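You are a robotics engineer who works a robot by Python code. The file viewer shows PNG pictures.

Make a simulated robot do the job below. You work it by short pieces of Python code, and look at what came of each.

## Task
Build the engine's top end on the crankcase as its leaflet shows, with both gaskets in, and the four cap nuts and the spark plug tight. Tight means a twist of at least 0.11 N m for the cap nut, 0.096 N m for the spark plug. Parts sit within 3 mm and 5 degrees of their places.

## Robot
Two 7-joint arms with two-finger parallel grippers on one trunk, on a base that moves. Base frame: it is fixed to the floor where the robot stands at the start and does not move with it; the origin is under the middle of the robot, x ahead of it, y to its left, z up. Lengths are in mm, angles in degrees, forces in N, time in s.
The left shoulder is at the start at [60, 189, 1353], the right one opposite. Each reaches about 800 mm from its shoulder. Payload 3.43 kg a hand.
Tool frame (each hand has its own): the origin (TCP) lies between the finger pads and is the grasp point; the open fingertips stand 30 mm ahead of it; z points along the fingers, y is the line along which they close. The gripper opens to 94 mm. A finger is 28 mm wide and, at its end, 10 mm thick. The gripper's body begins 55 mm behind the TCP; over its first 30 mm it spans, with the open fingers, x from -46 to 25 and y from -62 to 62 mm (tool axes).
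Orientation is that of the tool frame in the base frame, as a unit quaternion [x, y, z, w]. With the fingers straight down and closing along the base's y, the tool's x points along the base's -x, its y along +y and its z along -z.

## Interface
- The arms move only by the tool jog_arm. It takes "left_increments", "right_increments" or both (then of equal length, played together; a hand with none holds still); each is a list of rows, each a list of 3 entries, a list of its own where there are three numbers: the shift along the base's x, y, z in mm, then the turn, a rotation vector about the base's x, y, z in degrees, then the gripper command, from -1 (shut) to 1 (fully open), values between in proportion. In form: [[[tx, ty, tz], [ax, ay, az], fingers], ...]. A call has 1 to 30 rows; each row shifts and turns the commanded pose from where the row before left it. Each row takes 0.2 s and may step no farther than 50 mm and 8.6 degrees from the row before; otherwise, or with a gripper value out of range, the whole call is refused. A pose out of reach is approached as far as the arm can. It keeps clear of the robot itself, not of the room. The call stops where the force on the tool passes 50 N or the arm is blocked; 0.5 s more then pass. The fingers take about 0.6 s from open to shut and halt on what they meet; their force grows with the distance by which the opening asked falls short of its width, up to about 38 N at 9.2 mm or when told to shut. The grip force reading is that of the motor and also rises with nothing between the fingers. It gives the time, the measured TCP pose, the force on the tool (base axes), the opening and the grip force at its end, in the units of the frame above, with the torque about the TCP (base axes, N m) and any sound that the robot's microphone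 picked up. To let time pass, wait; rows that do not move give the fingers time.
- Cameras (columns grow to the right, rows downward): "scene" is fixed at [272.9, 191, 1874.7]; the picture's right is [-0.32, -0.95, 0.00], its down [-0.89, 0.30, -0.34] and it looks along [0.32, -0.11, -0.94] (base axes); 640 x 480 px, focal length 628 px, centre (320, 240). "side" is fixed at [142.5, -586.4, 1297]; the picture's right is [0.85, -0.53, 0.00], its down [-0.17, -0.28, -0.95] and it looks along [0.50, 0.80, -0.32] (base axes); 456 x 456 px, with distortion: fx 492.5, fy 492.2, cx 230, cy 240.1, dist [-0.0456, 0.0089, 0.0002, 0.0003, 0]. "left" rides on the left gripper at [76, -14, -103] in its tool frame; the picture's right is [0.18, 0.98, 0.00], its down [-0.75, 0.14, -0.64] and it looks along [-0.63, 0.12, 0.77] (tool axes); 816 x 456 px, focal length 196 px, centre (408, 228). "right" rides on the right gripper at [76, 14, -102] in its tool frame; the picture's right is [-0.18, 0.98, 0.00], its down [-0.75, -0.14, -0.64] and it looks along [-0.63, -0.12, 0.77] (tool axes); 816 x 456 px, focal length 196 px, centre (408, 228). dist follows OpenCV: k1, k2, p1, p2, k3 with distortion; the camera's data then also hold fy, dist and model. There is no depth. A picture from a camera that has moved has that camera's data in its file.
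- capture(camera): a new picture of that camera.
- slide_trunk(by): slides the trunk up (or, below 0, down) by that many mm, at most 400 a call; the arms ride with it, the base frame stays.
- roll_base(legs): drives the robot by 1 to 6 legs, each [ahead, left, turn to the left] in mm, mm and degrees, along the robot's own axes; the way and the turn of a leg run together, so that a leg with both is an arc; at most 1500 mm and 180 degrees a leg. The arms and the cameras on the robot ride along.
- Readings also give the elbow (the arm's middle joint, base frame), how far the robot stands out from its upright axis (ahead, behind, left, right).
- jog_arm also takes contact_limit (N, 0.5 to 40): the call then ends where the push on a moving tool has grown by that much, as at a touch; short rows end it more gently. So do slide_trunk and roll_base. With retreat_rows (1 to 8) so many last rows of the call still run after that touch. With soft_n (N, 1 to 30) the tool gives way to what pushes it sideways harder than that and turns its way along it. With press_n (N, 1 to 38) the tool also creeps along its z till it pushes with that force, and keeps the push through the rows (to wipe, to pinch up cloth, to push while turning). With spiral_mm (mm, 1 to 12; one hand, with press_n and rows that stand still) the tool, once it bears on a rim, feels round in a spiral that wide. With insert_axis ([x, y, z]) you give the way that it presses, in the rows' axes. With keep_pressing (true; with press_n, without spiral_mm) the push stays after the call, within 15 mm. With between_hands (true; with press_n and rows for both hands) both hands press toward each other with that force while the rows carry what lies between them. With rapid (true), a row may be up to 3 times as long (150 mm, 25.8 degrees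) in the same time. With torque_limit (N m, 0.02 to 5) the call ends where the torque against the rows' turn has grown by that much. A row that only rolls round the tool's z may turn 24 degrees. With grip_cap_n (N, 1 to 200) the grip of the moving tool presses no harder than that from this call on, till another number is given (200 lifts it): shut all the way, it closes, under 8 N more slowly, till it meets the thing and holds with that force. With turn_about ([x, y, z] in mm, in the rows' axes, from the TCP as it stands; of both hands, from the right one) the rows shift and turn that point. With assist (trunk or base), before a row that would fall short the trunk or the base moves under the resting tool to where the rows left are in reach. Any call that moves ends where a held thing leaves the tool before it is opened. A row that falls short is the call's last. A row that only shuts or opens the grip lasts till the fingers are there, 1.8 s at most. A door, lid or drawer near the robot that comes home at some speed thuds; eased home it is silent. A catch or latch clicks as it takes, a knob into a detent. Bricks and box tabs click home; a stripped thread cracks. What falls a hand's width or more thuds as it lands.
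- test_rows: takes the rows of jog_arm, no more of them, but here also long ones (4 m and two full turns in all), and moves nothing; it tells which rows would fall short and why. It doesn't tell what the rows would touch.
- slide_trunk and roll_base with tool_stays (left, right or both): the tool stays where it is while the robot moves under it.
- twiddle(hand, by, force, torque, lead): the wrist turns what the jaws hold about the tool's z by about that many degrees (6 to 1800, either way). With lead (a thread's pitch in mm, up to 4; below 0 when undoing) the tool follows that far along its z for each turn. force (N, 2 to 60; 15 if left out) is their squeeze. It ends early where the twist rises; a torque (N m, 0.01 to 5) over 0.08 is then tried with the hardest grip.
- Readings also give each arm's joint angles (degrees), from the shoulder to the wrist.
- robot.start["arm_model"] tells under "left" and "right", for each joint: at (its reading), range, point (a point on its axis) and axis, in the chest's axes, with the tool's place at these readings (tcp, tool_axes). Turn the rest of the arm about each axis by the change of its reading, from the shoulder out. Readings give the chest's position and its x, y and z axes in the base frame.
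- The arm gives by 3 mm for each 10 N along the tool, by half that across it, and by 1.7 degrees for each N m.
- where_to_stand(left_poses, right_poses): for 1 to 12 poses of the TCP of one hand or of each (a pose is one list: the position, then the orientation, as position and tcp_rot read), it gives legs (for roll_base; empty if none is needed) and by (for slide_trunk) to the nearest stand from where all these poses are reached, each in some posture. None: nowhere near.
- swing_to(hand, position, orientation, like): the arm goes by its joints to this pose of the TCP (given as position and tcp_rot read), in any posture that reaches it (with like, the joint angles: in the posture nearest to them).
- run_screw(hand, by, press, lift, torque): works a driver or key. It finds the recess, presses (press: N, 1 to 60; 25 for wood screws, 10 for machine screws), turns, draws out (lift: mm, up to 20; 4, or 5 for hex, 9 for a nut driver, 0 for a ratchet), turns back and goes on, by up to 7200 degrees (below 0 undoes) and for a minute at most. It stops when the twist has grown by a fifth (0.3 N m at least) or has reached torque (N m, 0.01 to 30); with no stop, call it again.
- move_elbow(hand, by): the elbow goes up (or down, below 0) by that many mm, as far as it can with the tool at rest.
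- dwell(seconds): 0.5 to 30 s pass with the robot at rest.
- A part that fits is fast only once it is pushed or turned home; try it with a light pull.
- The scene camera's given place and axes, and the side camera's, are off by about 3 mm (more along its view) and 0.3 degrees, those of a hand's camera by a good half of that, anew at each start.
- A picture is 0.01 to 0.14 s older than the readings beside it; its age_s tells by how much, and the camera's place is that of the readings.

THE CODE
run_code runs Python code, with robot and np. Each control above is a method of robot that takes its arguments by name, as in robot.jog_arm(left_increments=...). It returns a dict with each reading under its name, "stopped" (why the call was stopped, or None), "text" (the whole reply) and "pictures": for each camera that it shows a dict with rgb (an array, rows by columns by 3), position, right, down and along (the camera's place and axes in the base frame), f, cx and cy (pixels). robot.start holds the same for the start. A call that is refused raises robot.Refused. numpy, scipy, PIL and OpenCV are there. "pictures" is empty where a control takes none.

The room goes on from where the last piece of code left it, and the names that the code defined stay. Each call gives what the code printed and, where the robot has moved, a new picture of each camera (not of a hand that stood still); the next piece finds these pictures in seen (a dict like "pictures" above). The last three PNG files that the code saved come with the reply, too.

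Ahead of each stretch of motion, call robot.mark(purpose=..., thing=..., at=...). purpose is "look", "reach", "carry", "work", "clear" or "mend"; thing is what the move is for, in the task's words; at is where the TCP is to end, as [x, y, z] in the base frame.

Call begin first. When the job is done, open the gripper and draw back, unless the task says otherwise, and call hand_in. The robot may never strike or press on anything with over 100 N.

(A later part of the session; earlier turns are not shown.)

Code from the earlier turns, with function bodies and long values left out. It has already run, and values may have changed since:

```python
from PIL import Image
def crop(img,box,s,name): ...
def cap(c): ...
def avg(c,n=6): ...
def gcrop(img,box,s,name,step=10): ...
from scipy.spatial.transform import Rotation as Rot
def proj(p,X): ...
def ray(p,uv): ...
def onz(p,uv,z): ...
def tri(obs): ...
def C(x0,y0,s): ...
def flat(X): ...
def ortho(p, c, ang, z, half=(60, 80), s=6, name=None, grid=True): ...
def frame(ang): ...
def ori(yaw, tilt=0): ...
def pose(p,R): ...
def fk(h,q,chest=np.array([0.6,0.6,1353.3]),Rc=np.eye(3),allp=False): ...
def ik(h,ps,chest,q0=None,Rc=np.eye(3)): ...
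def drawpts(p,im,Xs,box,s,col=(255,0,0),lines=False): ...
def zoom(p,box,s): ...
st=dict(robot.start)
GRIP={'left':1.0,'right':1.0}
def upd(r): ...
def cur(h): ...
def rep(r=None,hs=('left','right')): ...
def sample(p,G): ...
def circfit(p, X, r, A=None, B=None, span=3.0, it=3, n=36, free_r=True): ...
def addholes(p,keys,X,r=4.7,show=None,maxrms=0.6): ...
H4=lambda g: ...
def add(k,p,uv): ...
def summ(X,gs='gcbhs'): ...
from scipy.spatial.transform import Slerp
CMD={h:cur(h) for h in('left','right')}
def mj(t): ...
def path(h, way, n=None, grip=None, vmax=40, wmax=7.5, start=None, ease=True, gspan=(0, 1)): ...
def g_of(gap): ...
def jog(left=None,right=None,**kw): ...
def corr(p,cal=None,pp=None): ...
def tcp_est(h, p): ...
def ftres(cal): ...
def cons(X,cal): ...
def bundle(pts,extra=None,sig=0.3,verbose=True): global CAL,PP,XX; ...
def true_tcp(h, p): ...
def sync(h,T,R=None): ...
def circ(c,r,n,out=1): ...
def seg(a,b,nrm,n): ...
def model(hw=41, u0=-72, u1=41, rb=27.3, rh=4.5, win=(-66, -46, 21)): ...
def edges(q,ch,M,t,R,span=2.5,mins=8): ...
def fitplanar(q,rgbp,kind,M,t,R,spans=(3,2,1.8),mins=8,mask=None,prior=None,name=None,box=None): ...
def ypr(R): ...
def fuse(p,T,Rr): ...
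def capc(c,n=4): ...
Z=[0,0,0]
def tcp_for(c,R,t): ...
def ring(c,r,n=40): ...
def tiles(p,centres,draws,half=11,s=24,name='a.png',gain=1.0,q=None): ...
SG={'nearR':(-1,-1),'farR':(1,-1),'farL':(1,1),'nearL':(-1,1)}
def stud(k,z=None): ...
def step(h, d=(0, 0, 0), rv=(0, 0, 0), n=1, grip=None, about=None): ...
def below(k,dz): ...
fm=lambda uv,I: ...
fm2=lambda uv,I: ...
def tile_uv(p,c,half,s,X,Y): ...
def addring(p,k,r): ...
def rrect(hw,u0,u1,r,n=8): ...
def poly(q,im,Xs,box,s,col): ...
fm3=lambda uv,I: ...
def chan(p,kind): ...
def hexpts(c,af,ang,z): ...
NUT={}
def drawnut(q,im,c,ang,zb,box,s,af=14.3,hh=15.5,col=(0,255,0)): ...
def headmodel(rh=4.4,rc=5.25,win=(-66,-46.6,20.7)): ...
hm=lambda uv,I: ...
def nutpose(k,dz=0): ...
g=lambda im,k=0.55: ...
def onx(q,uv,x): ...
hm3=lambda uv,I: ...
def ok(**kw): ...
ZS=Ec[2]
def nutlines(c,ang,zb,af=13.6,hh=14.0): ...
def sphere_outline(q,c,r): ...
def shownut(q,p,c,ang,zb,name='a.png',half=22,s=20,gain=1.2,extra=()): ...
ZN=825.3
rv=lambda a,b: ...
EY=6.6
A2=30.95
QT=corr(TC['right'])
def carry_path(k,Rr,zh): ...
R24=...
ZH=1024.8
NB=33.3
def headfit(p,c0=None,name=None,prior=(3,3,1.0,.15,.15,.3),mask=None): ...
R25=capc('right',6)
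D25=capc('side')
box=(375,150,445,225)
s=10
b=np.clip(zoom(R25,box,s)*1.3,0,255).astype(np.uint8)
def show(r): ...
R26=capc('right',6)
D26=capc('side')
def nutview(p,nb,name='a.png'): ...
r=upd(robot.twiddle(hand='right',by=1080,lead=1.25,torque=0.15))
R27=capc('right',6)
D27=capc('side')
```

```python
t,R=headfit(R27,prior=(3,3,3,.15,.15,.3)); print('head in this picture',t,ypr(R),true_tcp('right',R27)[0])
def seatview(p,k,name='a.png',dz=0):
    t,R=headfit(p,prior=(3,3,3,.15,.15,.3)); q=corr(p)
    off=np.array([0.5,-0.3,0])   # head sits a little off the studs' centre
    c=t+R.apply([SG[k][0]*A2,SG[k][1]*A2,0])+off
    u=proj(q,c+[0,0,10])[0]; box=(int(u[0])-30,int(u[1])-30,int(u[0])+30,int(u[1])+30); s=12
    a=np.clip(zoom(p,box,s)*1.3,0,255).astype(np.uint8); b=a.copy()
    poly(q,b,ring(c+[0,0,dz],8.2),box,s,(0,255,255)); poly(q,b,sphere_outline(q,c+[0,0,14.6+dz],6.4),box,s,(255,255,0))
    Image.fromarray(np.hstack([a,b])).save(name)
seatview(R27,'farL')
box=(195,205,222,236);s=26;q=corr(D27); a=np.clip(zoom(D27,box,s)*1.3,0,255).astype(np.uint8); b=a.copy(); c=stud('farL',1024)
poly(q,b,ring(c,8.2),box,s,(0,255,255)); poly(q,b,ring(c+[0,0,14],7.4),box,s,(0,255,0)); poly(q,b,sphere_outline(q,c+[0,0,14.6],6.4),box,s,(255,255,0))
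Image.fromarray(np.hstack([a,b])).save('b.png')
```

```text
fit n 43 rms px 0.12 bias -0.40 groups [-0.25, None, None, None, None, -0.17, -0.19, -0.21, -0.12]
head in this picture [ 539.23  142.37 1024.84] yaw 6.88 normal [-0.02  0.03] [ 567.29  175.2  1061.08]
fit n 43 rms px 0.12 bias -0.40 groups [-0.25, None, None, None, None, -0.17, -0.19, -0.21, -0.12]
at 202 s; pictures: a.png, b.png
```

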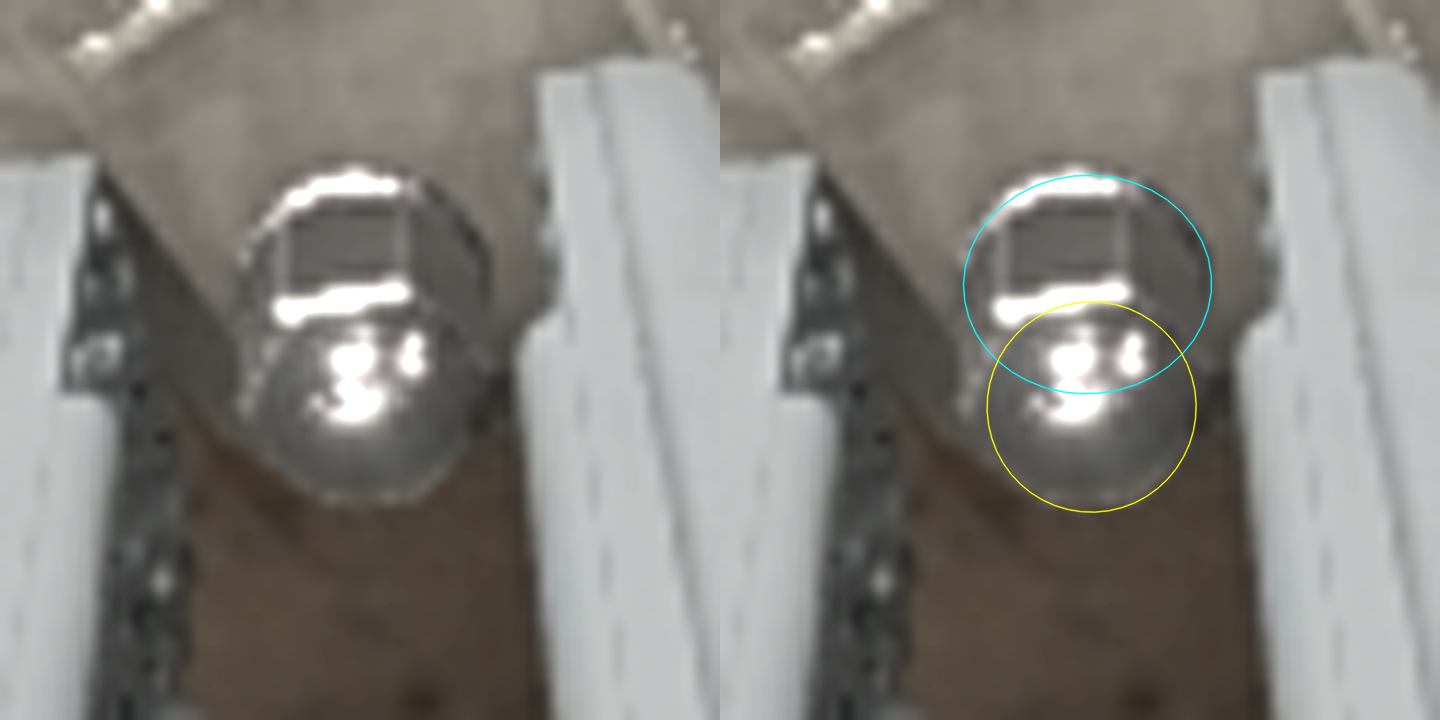

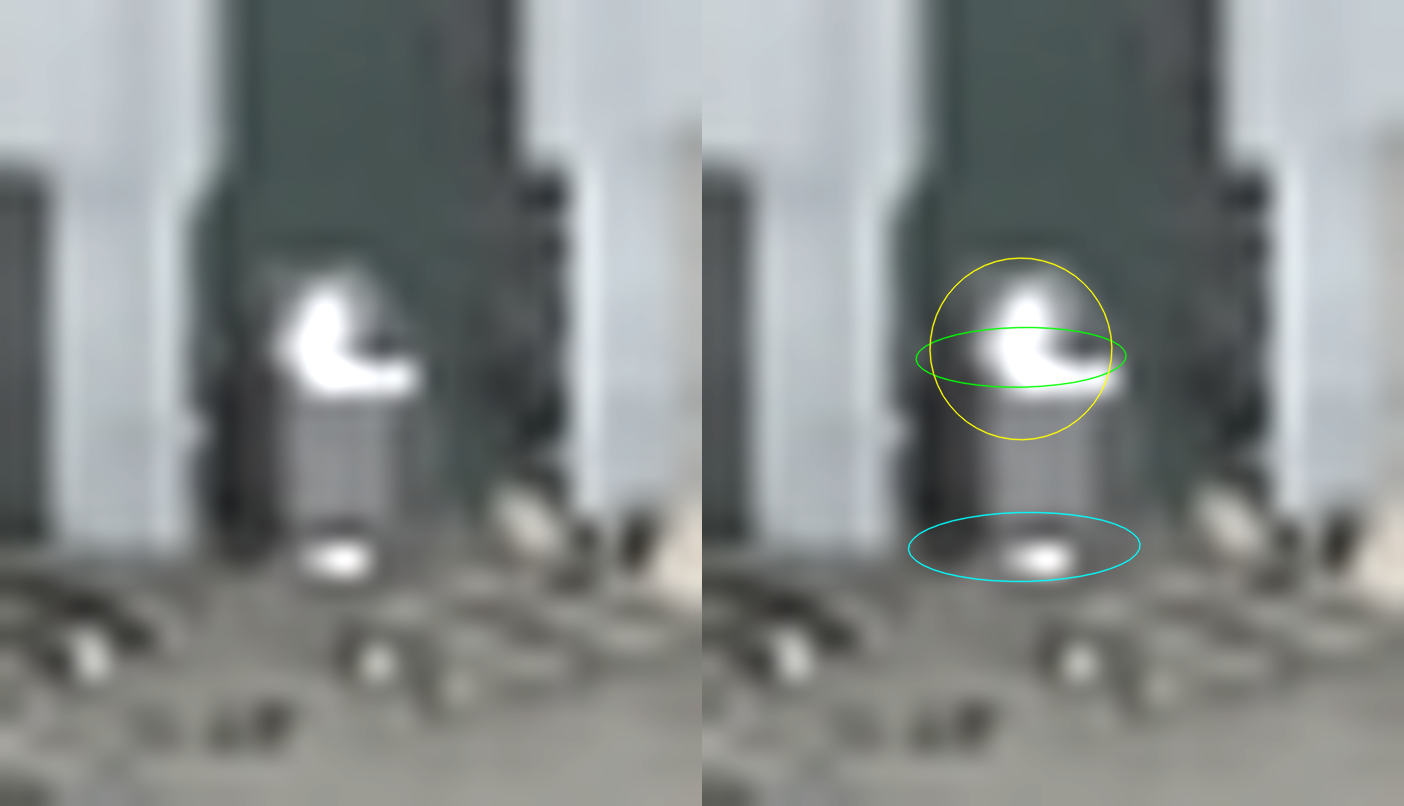

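```python
def to_nut_path(k,dz,clear=26,grip=g_of(27)):
    p0,R0_=CMD['right']; pn,Rn=nutpose(k); pn[2]=ZN+34.0+dz
    up=p0+[0,0,clear]; mid=up+(pn-up)*0.5; mid[2]=up[2]-10; mid[1]=min(mid[1],20)
    over=pn+[-10,-4,0]; over[2]=max(pn[2]+25,965)
    Rv=ori(np.degrees(np.arctan2(-R0_.apply([0,1,0])[0],R0_.apply([0,1,0])[1])))
    return pn,Rn,[(up,Rv),(mid,Slerp([0,1],Rot.concatenate([Rv,Rn]))(0.7)),(over,Rn),(pn,Rn)]
pn,Rn,way=to_nut_path('n1',90)
rr=path('right',way,vmax=38,grip=g_of(27),gspan=(0.3,0.6))
if ok(right_increments=rr):
    robot.mark(purpose='reach',thing='second cap nut',at=(pn-[0,0,90]).tolist())
    r=jog(right=rr)
    r=upd(robot.slide_trunk(by=-68)); rep(r); print(st['chest position'])
    R28=capc('right',8); Tt,Rt=true_tcp('right',R28); print(Tt,NUT['n1'][:2])
    shownut(corr(R28),R28,NUT['n1'],NUT['n1'][2],ZN,half=22,s=16)
```

```text
every row is in reach
right cmd [740.15 -20.5  949.3 ] meas-cmd [0.25 1.2  0.  ] [ 0.24  0.08 -0.05]
stopped: None | sound: {}
right [740.4 -19.3 949.3] yaw 89.35 z [-0.0014, 0.0043, -1.0] F [0.1, -0.1, 0.2] T [-0.01, 0.03, 0.04] gap 27.0 0.1 q [-17.7, 70.5, 23.2, 52.9, 0.5, 33.3, -72.1]
right joints allow a turn about the tool's z of: [240.0, -100.0]
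stopped: None | sound: {}
left [ 538.7  374.4 1039.2] yaw 6.70 z [-0.0023, -0.0982, -0.9952] F [0.8, 0.1, -0.5] T [0.0, 0.0, 0.0] gap 16.0 0.0 q [35.5, 35.4, 9.8, 123.3, 17.5, 15.5, -46.0]
right [741.3 -19.7 882.8] yaw 89.35 z [0.0014, 0.0042, -1.0] F [0.2, 0.1, -0.1] T [-0.01, 0.02, -0.03] gap 27.0 0.0 q [-17.7, 70.4, 23.0, 53.4, 0.4, 33.0, -72.0]
[219.6, 21.5, 1285.2]
[741.06 -19.3  882.62] [740.15 -20.5 ]
at 207 s; pictures: scene, right, left, side, a.png
```

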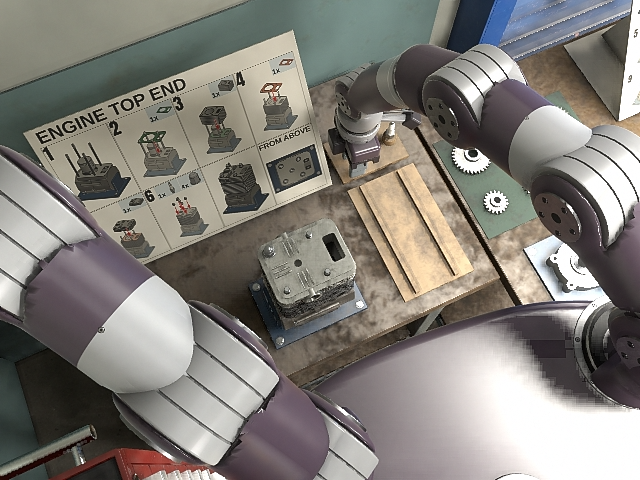

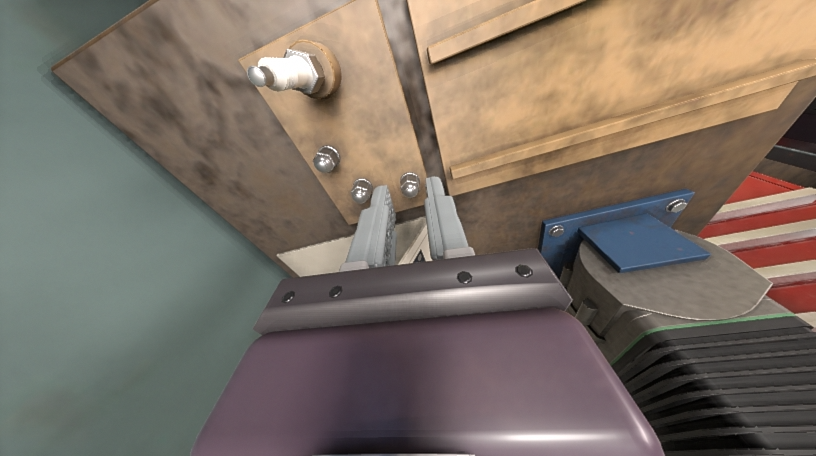

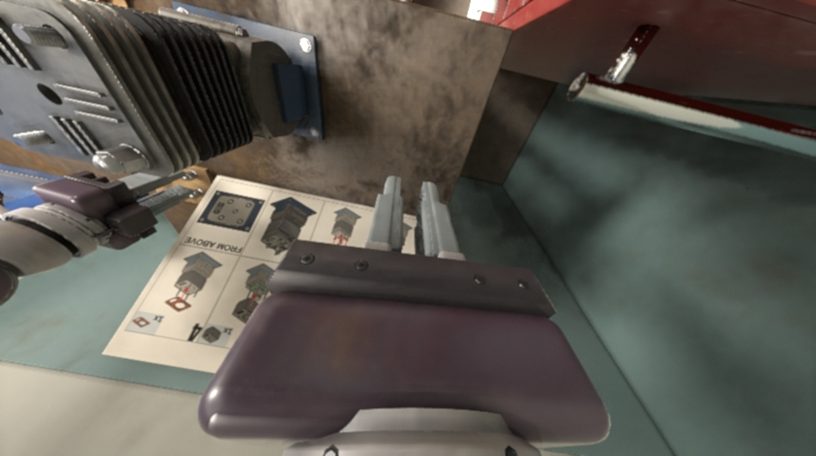

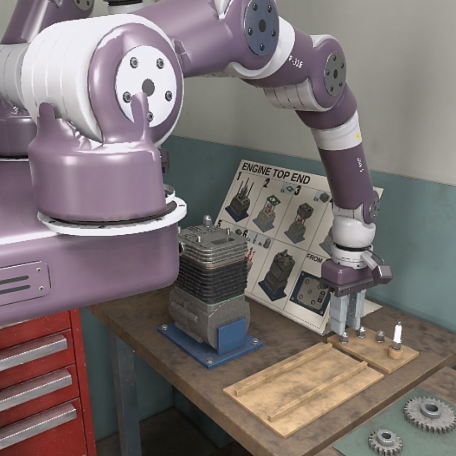

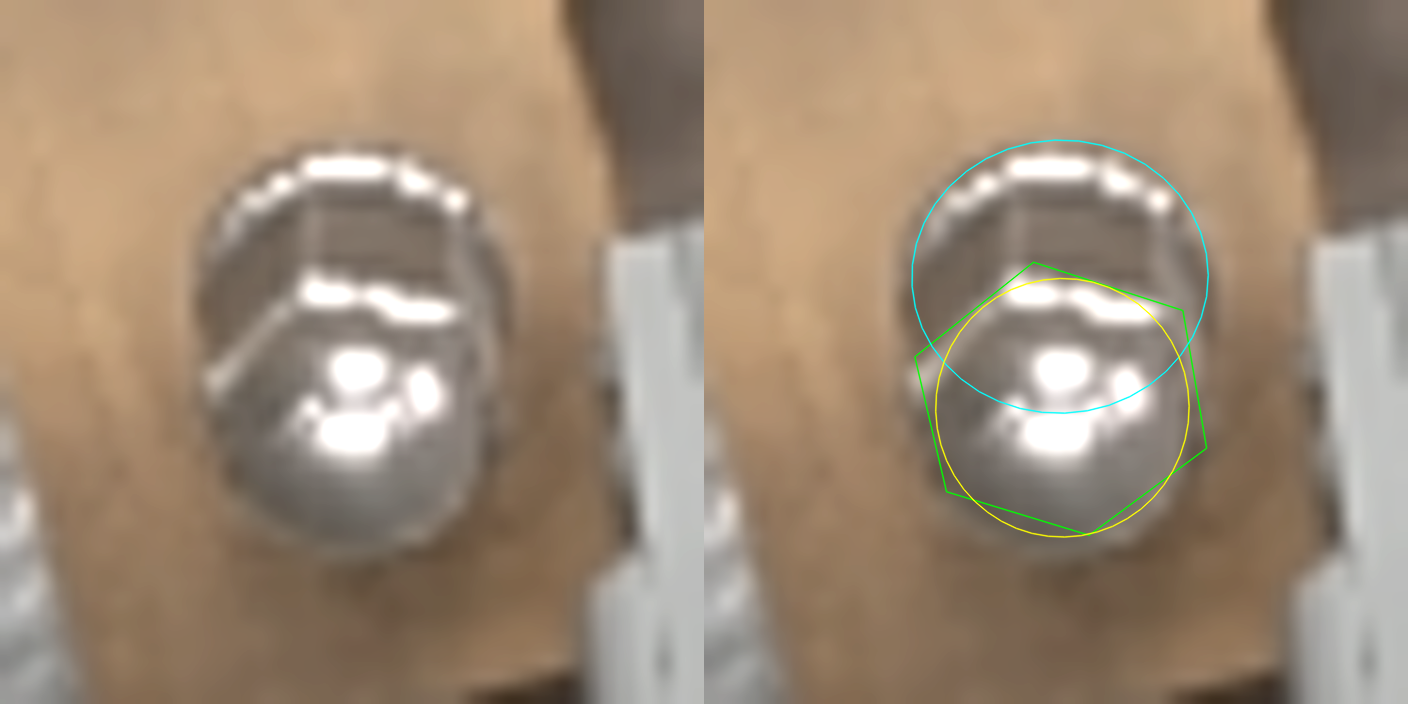

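```python
sync('right',Tt); sync('left',cur('left')[0])
r=jog(right=step('right',(-0.7,-0.1,-23),n=5),contact_limit=5)
R29=capc('right',8); Tt,Rt=true_tcp('right',R29); print(Tt)
nutview(R29,Tt[2]-ZN)
```

```text
right cmd [740.36 -19.4  859.62] meas-cmd [ 0.64  0.2  -1.22] [0.   0.16 0.  ]
stopped: None | sound: {}
right [741.  -19.2 858.4] yaw 89.35 z [-0.0014, 0.0043, -1.0] F [-0.1, -0.6, -0.4] T [-0.04, -0.02, 0.0] gap 27.0 0.1 q [-17.8, 75.3, 21.8, 49.8, 0.4, 32.9, -72.0]
right joints allow a turn about the tool's z of: [240.0, -100.0]
[740.41 -19.54 858.09]
at 208 s; pictures: scene, right, side, a.png
```

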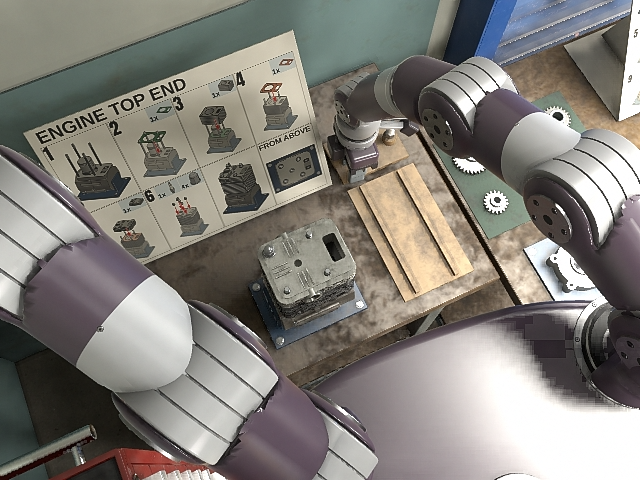

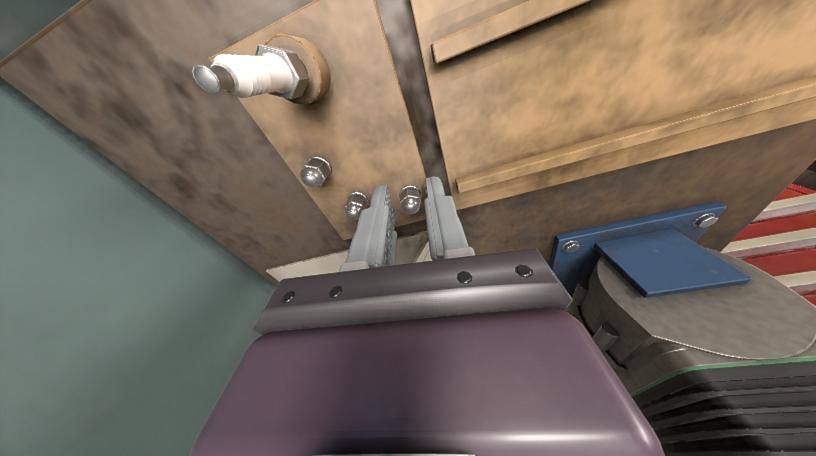

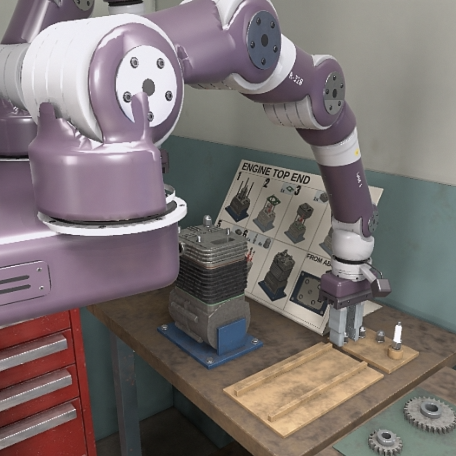

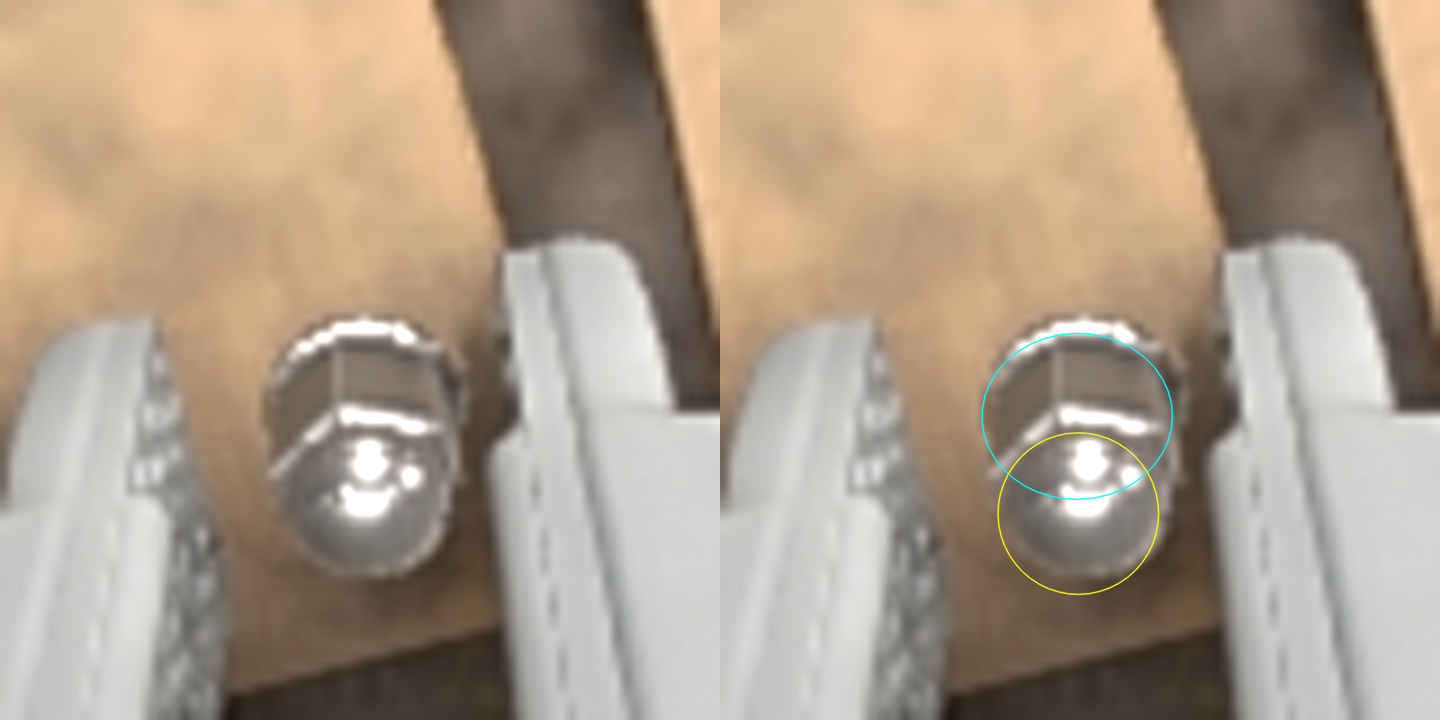

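```python
def studcheck(p,k,nb,others):
    q=corr(p); Tt,Rt=true_tcp('right',p); print('tcp',Tt,'nut base',Tt+Rt.apply([0,0,nb]),'stud',stud(k))
    box=(370,140,450,220);s=9
    a=np.clip(zoom(p,box,s)*1.3,0,255).astype(np.uint8); b=a.copy()
    poly(QT,b,ring([0,0,nb],8.2),box,s,(0,255,255)); poly(QT,b,sphere_outline(QT,[0,0,nb-14.6],6.4),box,s,(255,255,0))
    poly(q,b,ring(stud(k),3.1),box,s,(255,0,0)); poly(q,b,ring(stud(k,ZH)+[-.4,.2,0],4.4),box,s,(255,0,0))
    Image.fromarray(np.hstack([a,b])).save('a.png')
    try:
        t,R=headfit(p,prior=(3,3,3,.15,.15,.3)); print('head',t,ypr(R))
    except Exception as e: print(e)
    if others: tiles(p,[stud(j) for j in others],[[(ring(stud(j),3.1),(255,255,0)),(ring(stud(j,ZH),4.4),(0,255,255))] for j in others],half=13,s=18,name='b.png',gain=1.1)
NB=34.6
r=jog(right=[[Z,Z,-1.0]],grip_cap_n=25)
sync('right',(Tt+cur('right')[0])/2)
Rn=ori(90); tgt,rr=carry_path('nearR',Rn,ZS+8+NB)
if ok(right_increments=rr):
    robot.mark(purpose='carry',thing='second cap nut',at=tgt.tolist())
    r=jog(right=rr)
    R30=capc('right',8); studcheck(R30,'nearR',NB,['farR'])
```

```text
right cmd [740.36 -19.4  859.62] meas-cmd [ 0.74  0.3  -1.02] [0.24 0.08 0.08]
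stopped: None | sound: {}
right [741.1 -19.1 858.6] yaw 89.43 z [0.0, 0.0085, -1.0] F [0.2, -0.9, -0.4] T [-0.02, 0.0, -0.03] gap 15.0 23.3 q [-17.6, 75.2, 21.9, 49.9, 1.0, 32.7, -72.6]
right joints allow a turn about the tool's z of: [240.0, -100.0]
every row is in reach
right cmd [ 512.62  107.93 1077.59] meas-cmd [0.58 0.77 0.11] [-0.08 -0.08 -0.16]
stopped: None | sound: {}
right [ 513.2  108.7 1077.7] yaw 89.84 z [0.0014, -0.0014, -1.0] F [0.6, -0.9, 0.3] T [0.04, -0.01, -0.02] gap 15.4 23.0 q [-49.8, 18.7, 34.7, 97.5, -0.3, 28.9, -39.8]
right joints allow a turn about the tool's z of: [210.0, -130.0]
tcp [ 513.57  108.39 1078.2 ] nut base [ 513.69  108.35 1043.6 ] stud [ 512.62  107.93 1034.99]
fit n 24 rms px 0.12 bias -0.12 groups [None, None, None, None, None, -0.09, -0.13, -0.1, -0.12]
head [ 540.54  143.73 1024.08] yaw 6.67 normal [ 0. -0.]
at 212 s; pictures: scene, right, side, a.png, b.png
```

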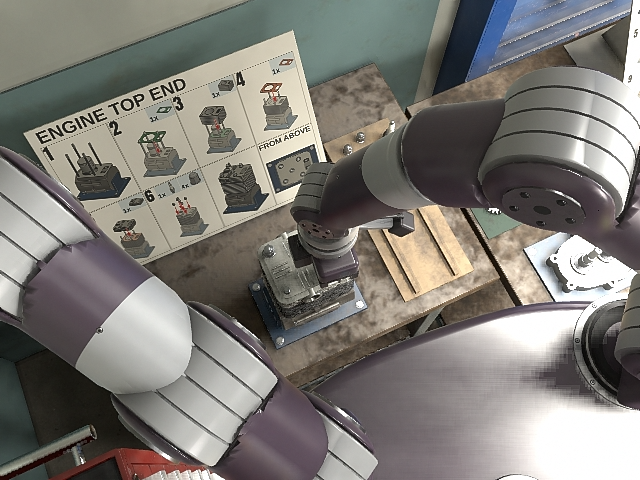

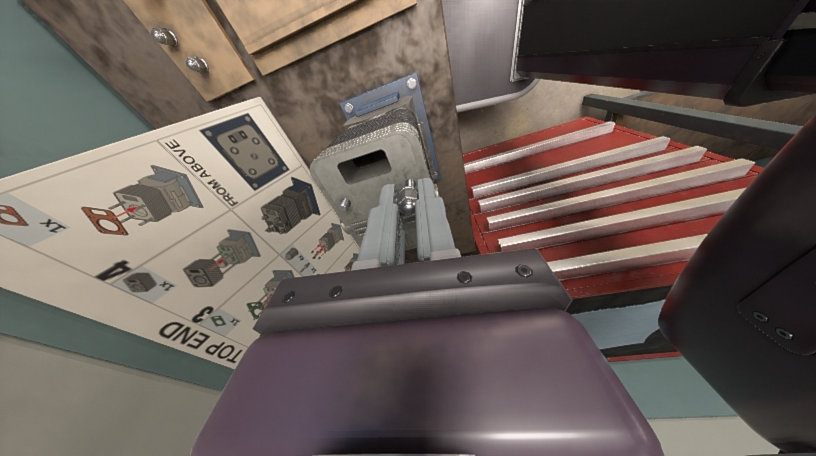

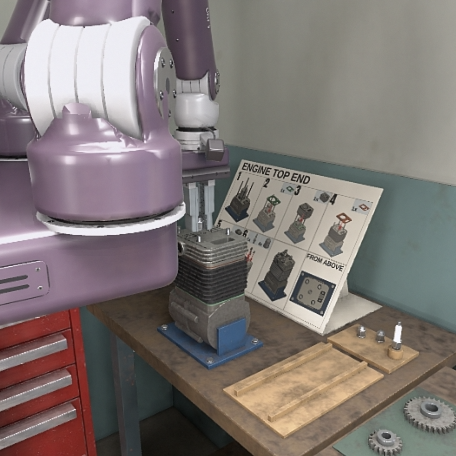

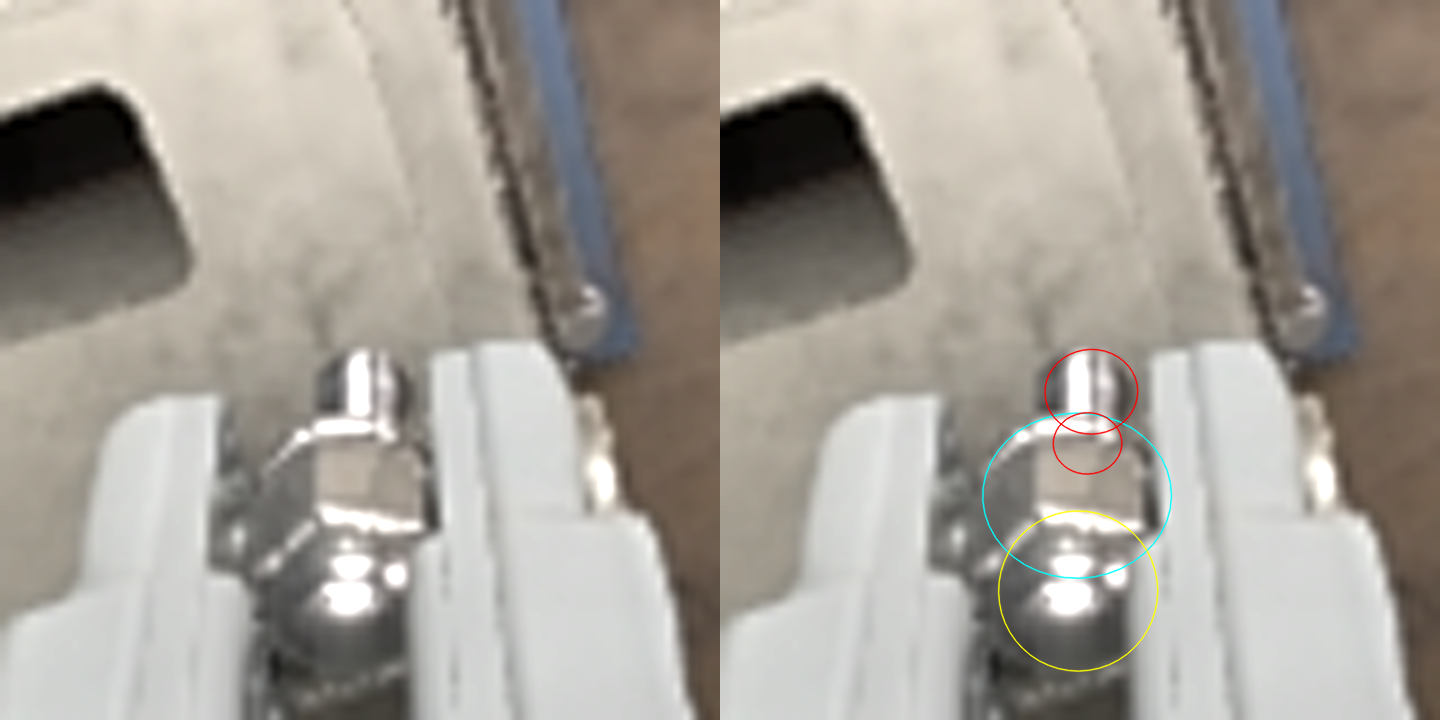

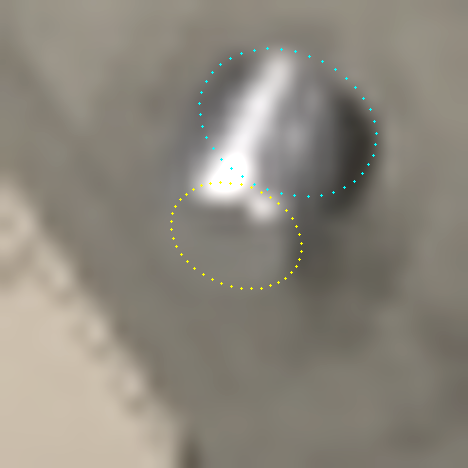

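```python
print(cur('right')); print(CMD['right']); print(GRIP); print(NB, ZS, ZH)
for k in ['farL','farR','nearL','nearR']: print(k, stud(k))
```

```text
(array([ 513.2,  108.7, 1077.7]), Rotation.from_matrix(array([[-0., -1.,  0.],
                            [-1.,  0., -0.],
                            [ 0., -0., -1.]])))
(array([ 512.62,  107.93, 1077.59]), Rotation.from_matrix(array([[-0., -1., -0.],
                            [-1.,  0., -0.],
                            [ 0.,  0., -1.]])))
{'left': -0.6595744680851063, 'right': -1.0}
34.6 1034.986550963254 1024.8
farL [ 567.    176.54 1034.99]
farR [ 574.11  115.05 1034.99]
nearL [ 505.51  169.42 1034.99]
nearR [ 512.62  107.93 1034.99]
at 212 s; pictures: none, as the robot has not moved
```

```python
robot.mark(purpose='carry',thing='second cap nut',at=[512.3,108.0,1064])
rr=step('right',(-0.3,0.1,-3))+step('right',(0,0,-13),n=9)
if ok(right_increments=rr):
    r=jog(right=rr,contact_limit=4)
R31=capc('right',6); Tt,Rt=true_tcp('right',R31); print(Tt, Tt+Rt.apply([0,0,NB]))
nutview(R31,NB)
```

```text
every row is in reach
right cmd [ 512.32  108.03 1061.59] meas-cmd [1.08 1.47 1.21] [ 0.   -0.16 -0.16]
stopped: None | sound: {}
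right [ 513.4  109.5 1062.8] yaw 89.84 z [0.0028, -0.0, -1.0] F [-0.2, 1.7, 0.0] T [0.06, 0.06, 0.0] gap 15.3 23.8 q [-49.8, 20.6, 35.7, 96.7, -0.1, 26.8, -39.9]
right joints allow a turn about the tool's z of: [210.0, -130.0]
[ 513.65  109.53 1062.94] [ 513.74  109.56 1028.34]
at 214 s; pictures: scene, right, side, a.png
```

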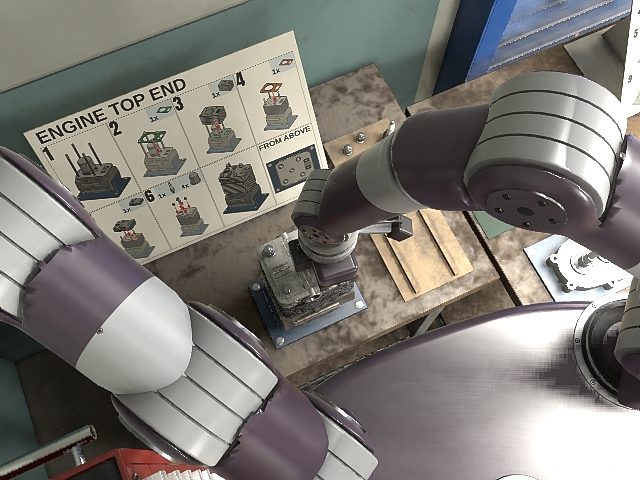

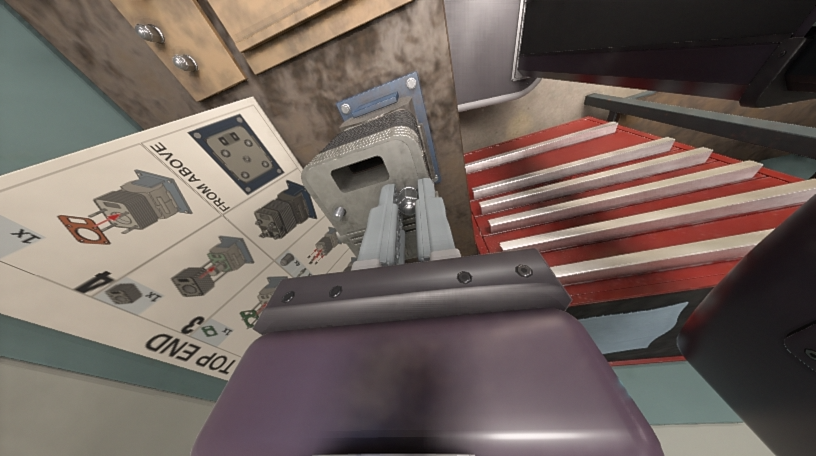

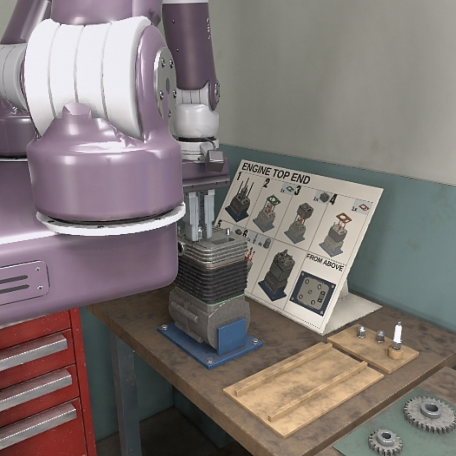

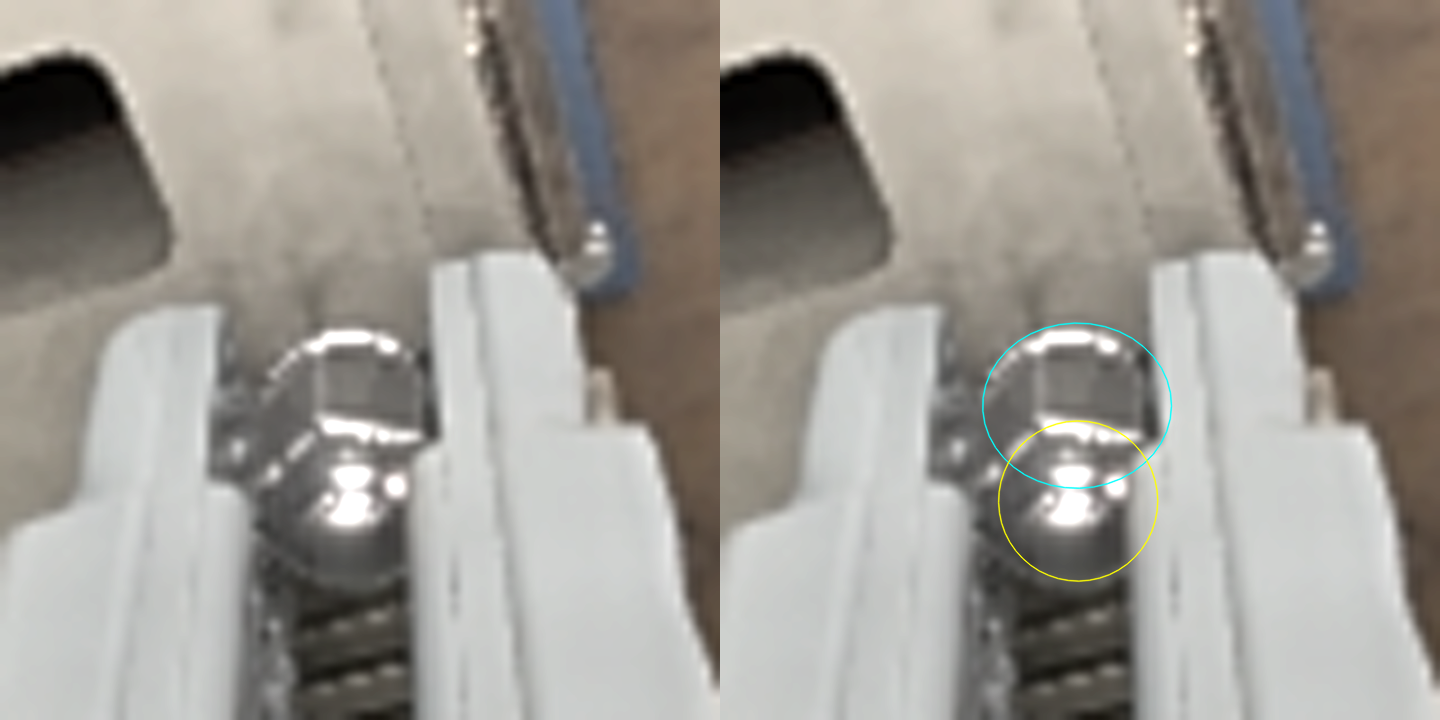

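```python
box=(380,165,440,225);s=12
a=np.clip(zoom(R30,box,s)*1.3,0,255).astype(np.uint8); b=np.clip(zoom(R31,box,s)*1.3,0,255).astype(np.uint8)
for im in (a,b):
    poly(QT,im,ring([0,0,NB],8.2),box,s,(0,255,255)); poly(QT,im,sphere_outline(QT,[0,0,NB-14.6],6.4),box,s,(255,255,0))
Image.fromarray(np.hstack([a,b])).save('a.png')
for p in (R30,R31):
    t,R=headfit(p,prior=(3,3,3,.15,.15,.3)); print(t,ypr(R),true_tcp('right',p)[0], true_tcp('right',p)[0]-t)
```

```text
fit n 24 rms px 0.12 bias -0.12 groups [None, None, None, None, None, -0.09, -0.13, -0.1, -0.12]
[ 540.54  143.73 1024.08] yaw 6.67 normal [ 0. -0.] [ 513.57  108.39 1078.2 ] [-26.96 -35.34  54.12]
fit n 24 rms px 0.09 bias -0.18 groups [None, None, None, None, None, -0.14, -0.17, -0.12, -0.1]
[ 540.82  144.11 1024.2 ] yaw 6.74 normal [ 0.01 -0.  ] [ 513.65  109.53 1062.94] [-27.16 -34.58  38.74]
at 214 s; pictures: a.png
```

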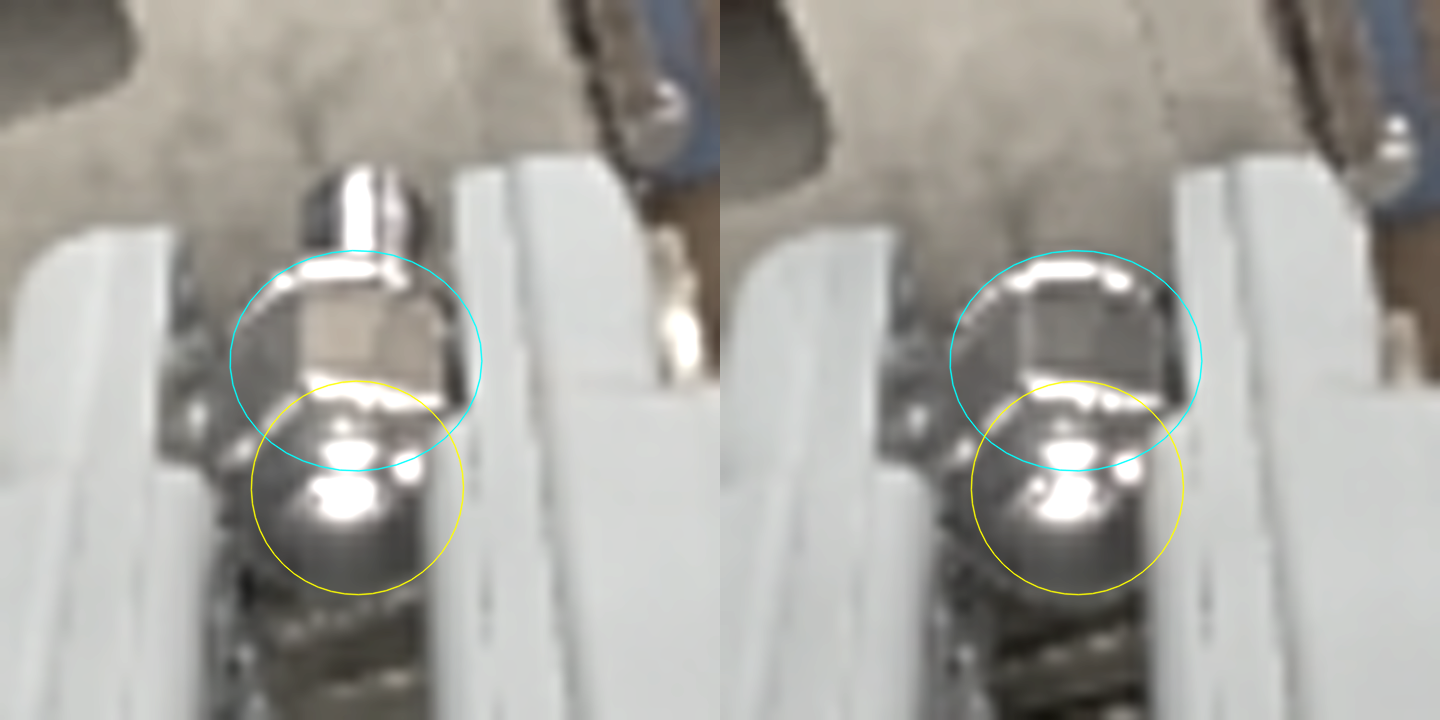

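```python
rr=step('right',(0,0.6,-2.4),n=4)
r=jog(right=rr,contact_limit=3)
```

```text
right cmd [ 513.1  107.8 1061.7] meas-cmd [0. 0. 0.] [0. 0. 0.]
stopped: stopped in row 4 (right hand): the force on the tool changed by as much as was asked; the commanded pose now lies on the row's line, as far along as the tool got | sound: {}
right [ 513.1  107.8 1061.7] yaw 89.84 z [0.0028, -0.0, -1.0] F [1.9, 2.2, -0.6] T [0.04, -0.02, 0.0] gap 15.3 23.4 q [-49.9, 20.6, 35.8, 96.8, -0.3, 26.5, -39.7]
right joints allow a turn about the tool's z of: [210.0, -130.0]
stopped in row 4 (right hand): the force on the tool changed by as much as was asked; the commanded pose now lies on the row's line, as far along as the tool got
at 215 s; pictures: scene, side
```

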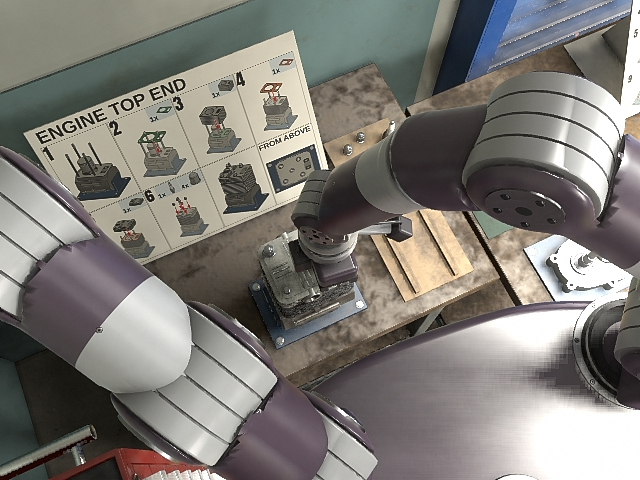

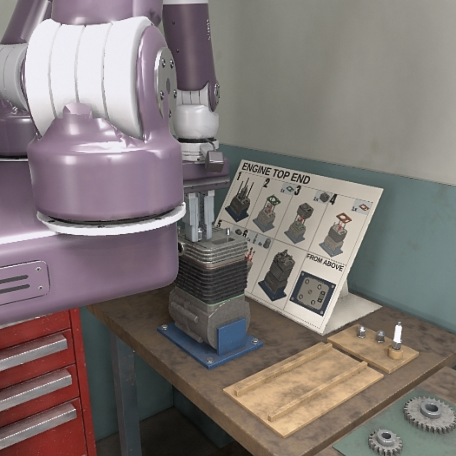

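```python
R32=capc('right',6)
for p in (R31,R32):
    t,R=headfit(p,prior=(3,3,3,.15,.15,.3)); print(t,ypr(R),true_tcp('right',p)[0], true_tcp('right',p)[0]-t)
box=(380,165,440,225);s=12
a=np.clip(zoom(R31,box,s)*1.3,0,255).astype(np.uint8); b=np.clip(zoom(R32,box,s)*1.3,0,255).astype(np.uint8)
for im in (a,b):
    poly(QT,im,ring([0,0,NB],8.2),box,s,(0,255,255)); poly(QT,im,sphere_outline(QT,[0,0,NB-14.6],6.4),box,s,(255,255,0))
Image.fromarray(np.hstack([a,b])).save('a.png')
print(Rot.from_euler('z',EY,degrees=True).apply([-A2,-A2,0])+[.5,-.3,0])
```

```text
fit n 24 rms px 0.09 bias -0.18 groups [None, None, None, None, None, -0.14, -0.17, -0.12, -0.1]
[ 540.82  144.11 1024.2 ] yaw 6.74 normal [ 0.01 -0.  ] [ 513.65  109.53 1062.94] [-27.16 -34.58  38.74]
fit n 24 rms px 0.09 bias -0.11 groups [None, None, None, None, None, -0.08, -0.09, -0.07, -0.1]
[ 540.17  143.15 1024.83] yaw 6.71 normal [-0. -0.] [ 512.84  108.61 1061.97] [-27.33 -34.55  37.14]
[-26.69 -34.6    0.  ]
at 215 s; pictures: a.png
```

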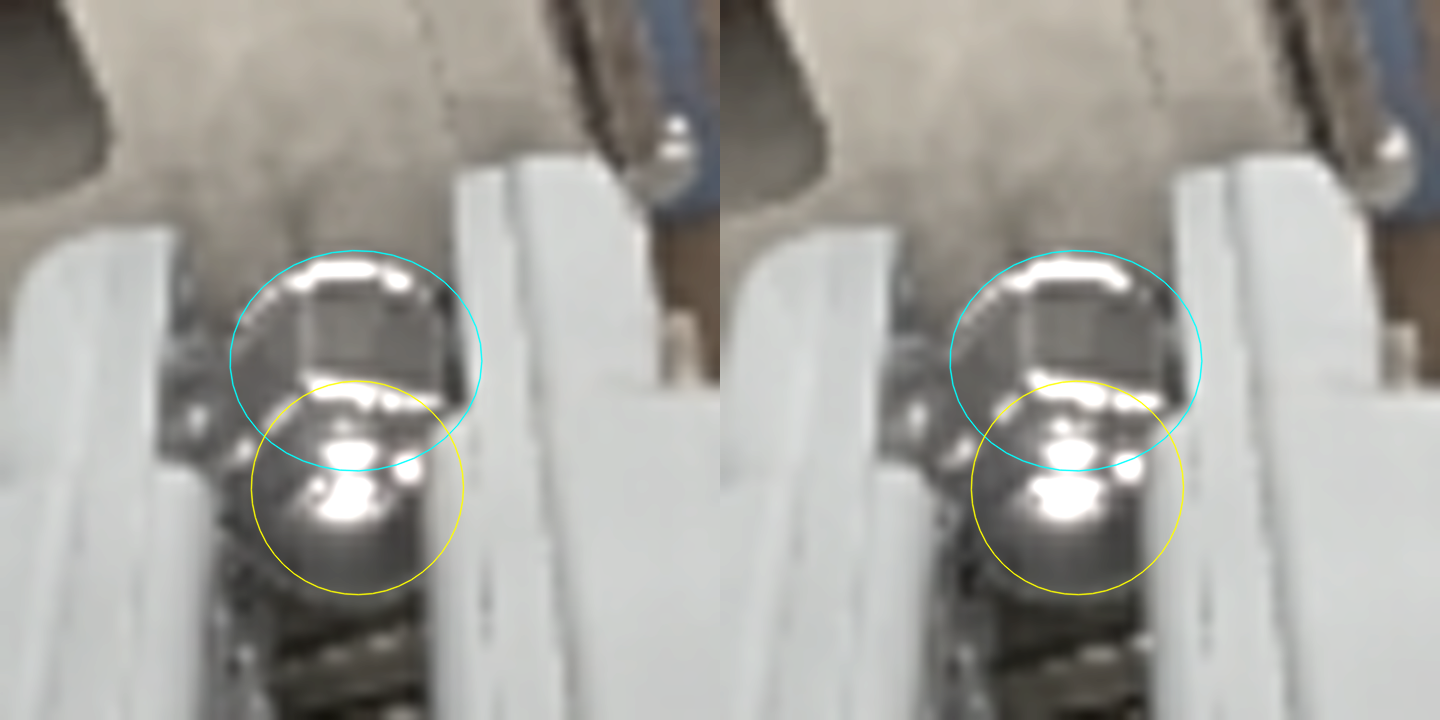

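```python
names=[n for n in globals() if n.startswith('R') and n[1:].isdigit()]
names.sort(key=lambda n:int(n[1:]))
for n in names[-12:]:
    p=globals()[n]
    if isinstance(p,dict):
        T_,R_=true_tcp('right',p)
        s_=''
        if T_[0]<620:
            try:
                import io,contextlib
                with contextlib.redirect_stdout(io.StringIO()):
                    t,R=headfit(p,prior=(3,3,3,.15,.15,.3))
                s_=str(T_-t)
            except Exception as e: s_=str(e)
        print(n,T_,ypr(R_),s_)
```

```text
R21 [752.25 -68.83 892.95] yaw -65.98 normal [-0.01  0.19] 
R22 [752.99 -64.98 860.15] yaw -65.94 normal [-0.02  0.2 ] 
R23 [752.78 -65.09 858.51] yaw -66.33 normal [-0.05 -0.  ] 
R24 [ 566.96  177.   1074.84] yaw -74.84 normal [-0.06 -0.05] [28.14 34.2  51.75]
R25 [ 566.16  177.53 1063.  ] yaw -74.81 normal [-0.1  0.1] [27.39 34.42 38.19]
numpy/_core/fromnumeric.py:3860: RuntimeWarning: Mean of empty slice.
  return _methods._mean(a, axis=axis, dtype=dtype,
numpy/_core/_methods.py:144: RuntimeWarning: invalid value encountered in scalar divide
  ret = ret.dtype.type(ret / rcount)
R26 [ 567.37  176.1  1059.57] yaw 104.53 normal [-0.54  0.09] [27.56 33.86 34.77]
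R27 [ 567.29  175.2  1061.08] yaw -103.97 normal [-0.75 -0.66] [28.06 32.83 36.25]
R28 [741.06 -19.3  882.62] yaw -90.63 normal [0.04 0.25] 
R29 [740.41 -19.54 858.09] yaw -90.59 normal [-0.09  0.28] 
R30 [ 513.57  108.39 1078.2 ] yaw -90.13 normal [ 0.18 -0.07] [-26.96 -35.34  54.12]
R31 [ 513.65  109.53 1062.94] yaw -90.15 normal [0.14 0.05] [-27.16 -34.58  38.74]
R32 [ 512.84  108.61 1061.97] yaw -90.14 normal [0.14 0.04] [-27.33 -34.55  37.14]
at 215 s; pictures: none, as the robot has not moved
```

```python
box=(380,165,440,225);s=8
ims=[]
for p in (R24,R25,R26,R27,R30,R32):
    im=np.clip(zoom(p,box,s)*1.3,0,255).astype(np.uint8)
    poly(QT,im,ring([0,0,NB],8.2),box,s,(0,255,255)); poly(QT,im,sphere_outline(QT,[0,0,NB-14.6],6.4),box,s,(255,255,0)); ims.append(im)
Image.fromarray(np.vstack([np.hstack(ims[:3]),np.hstack(ims[3:])])).save('a.png')
```

```text
at 215 s; pictures: a.png
```

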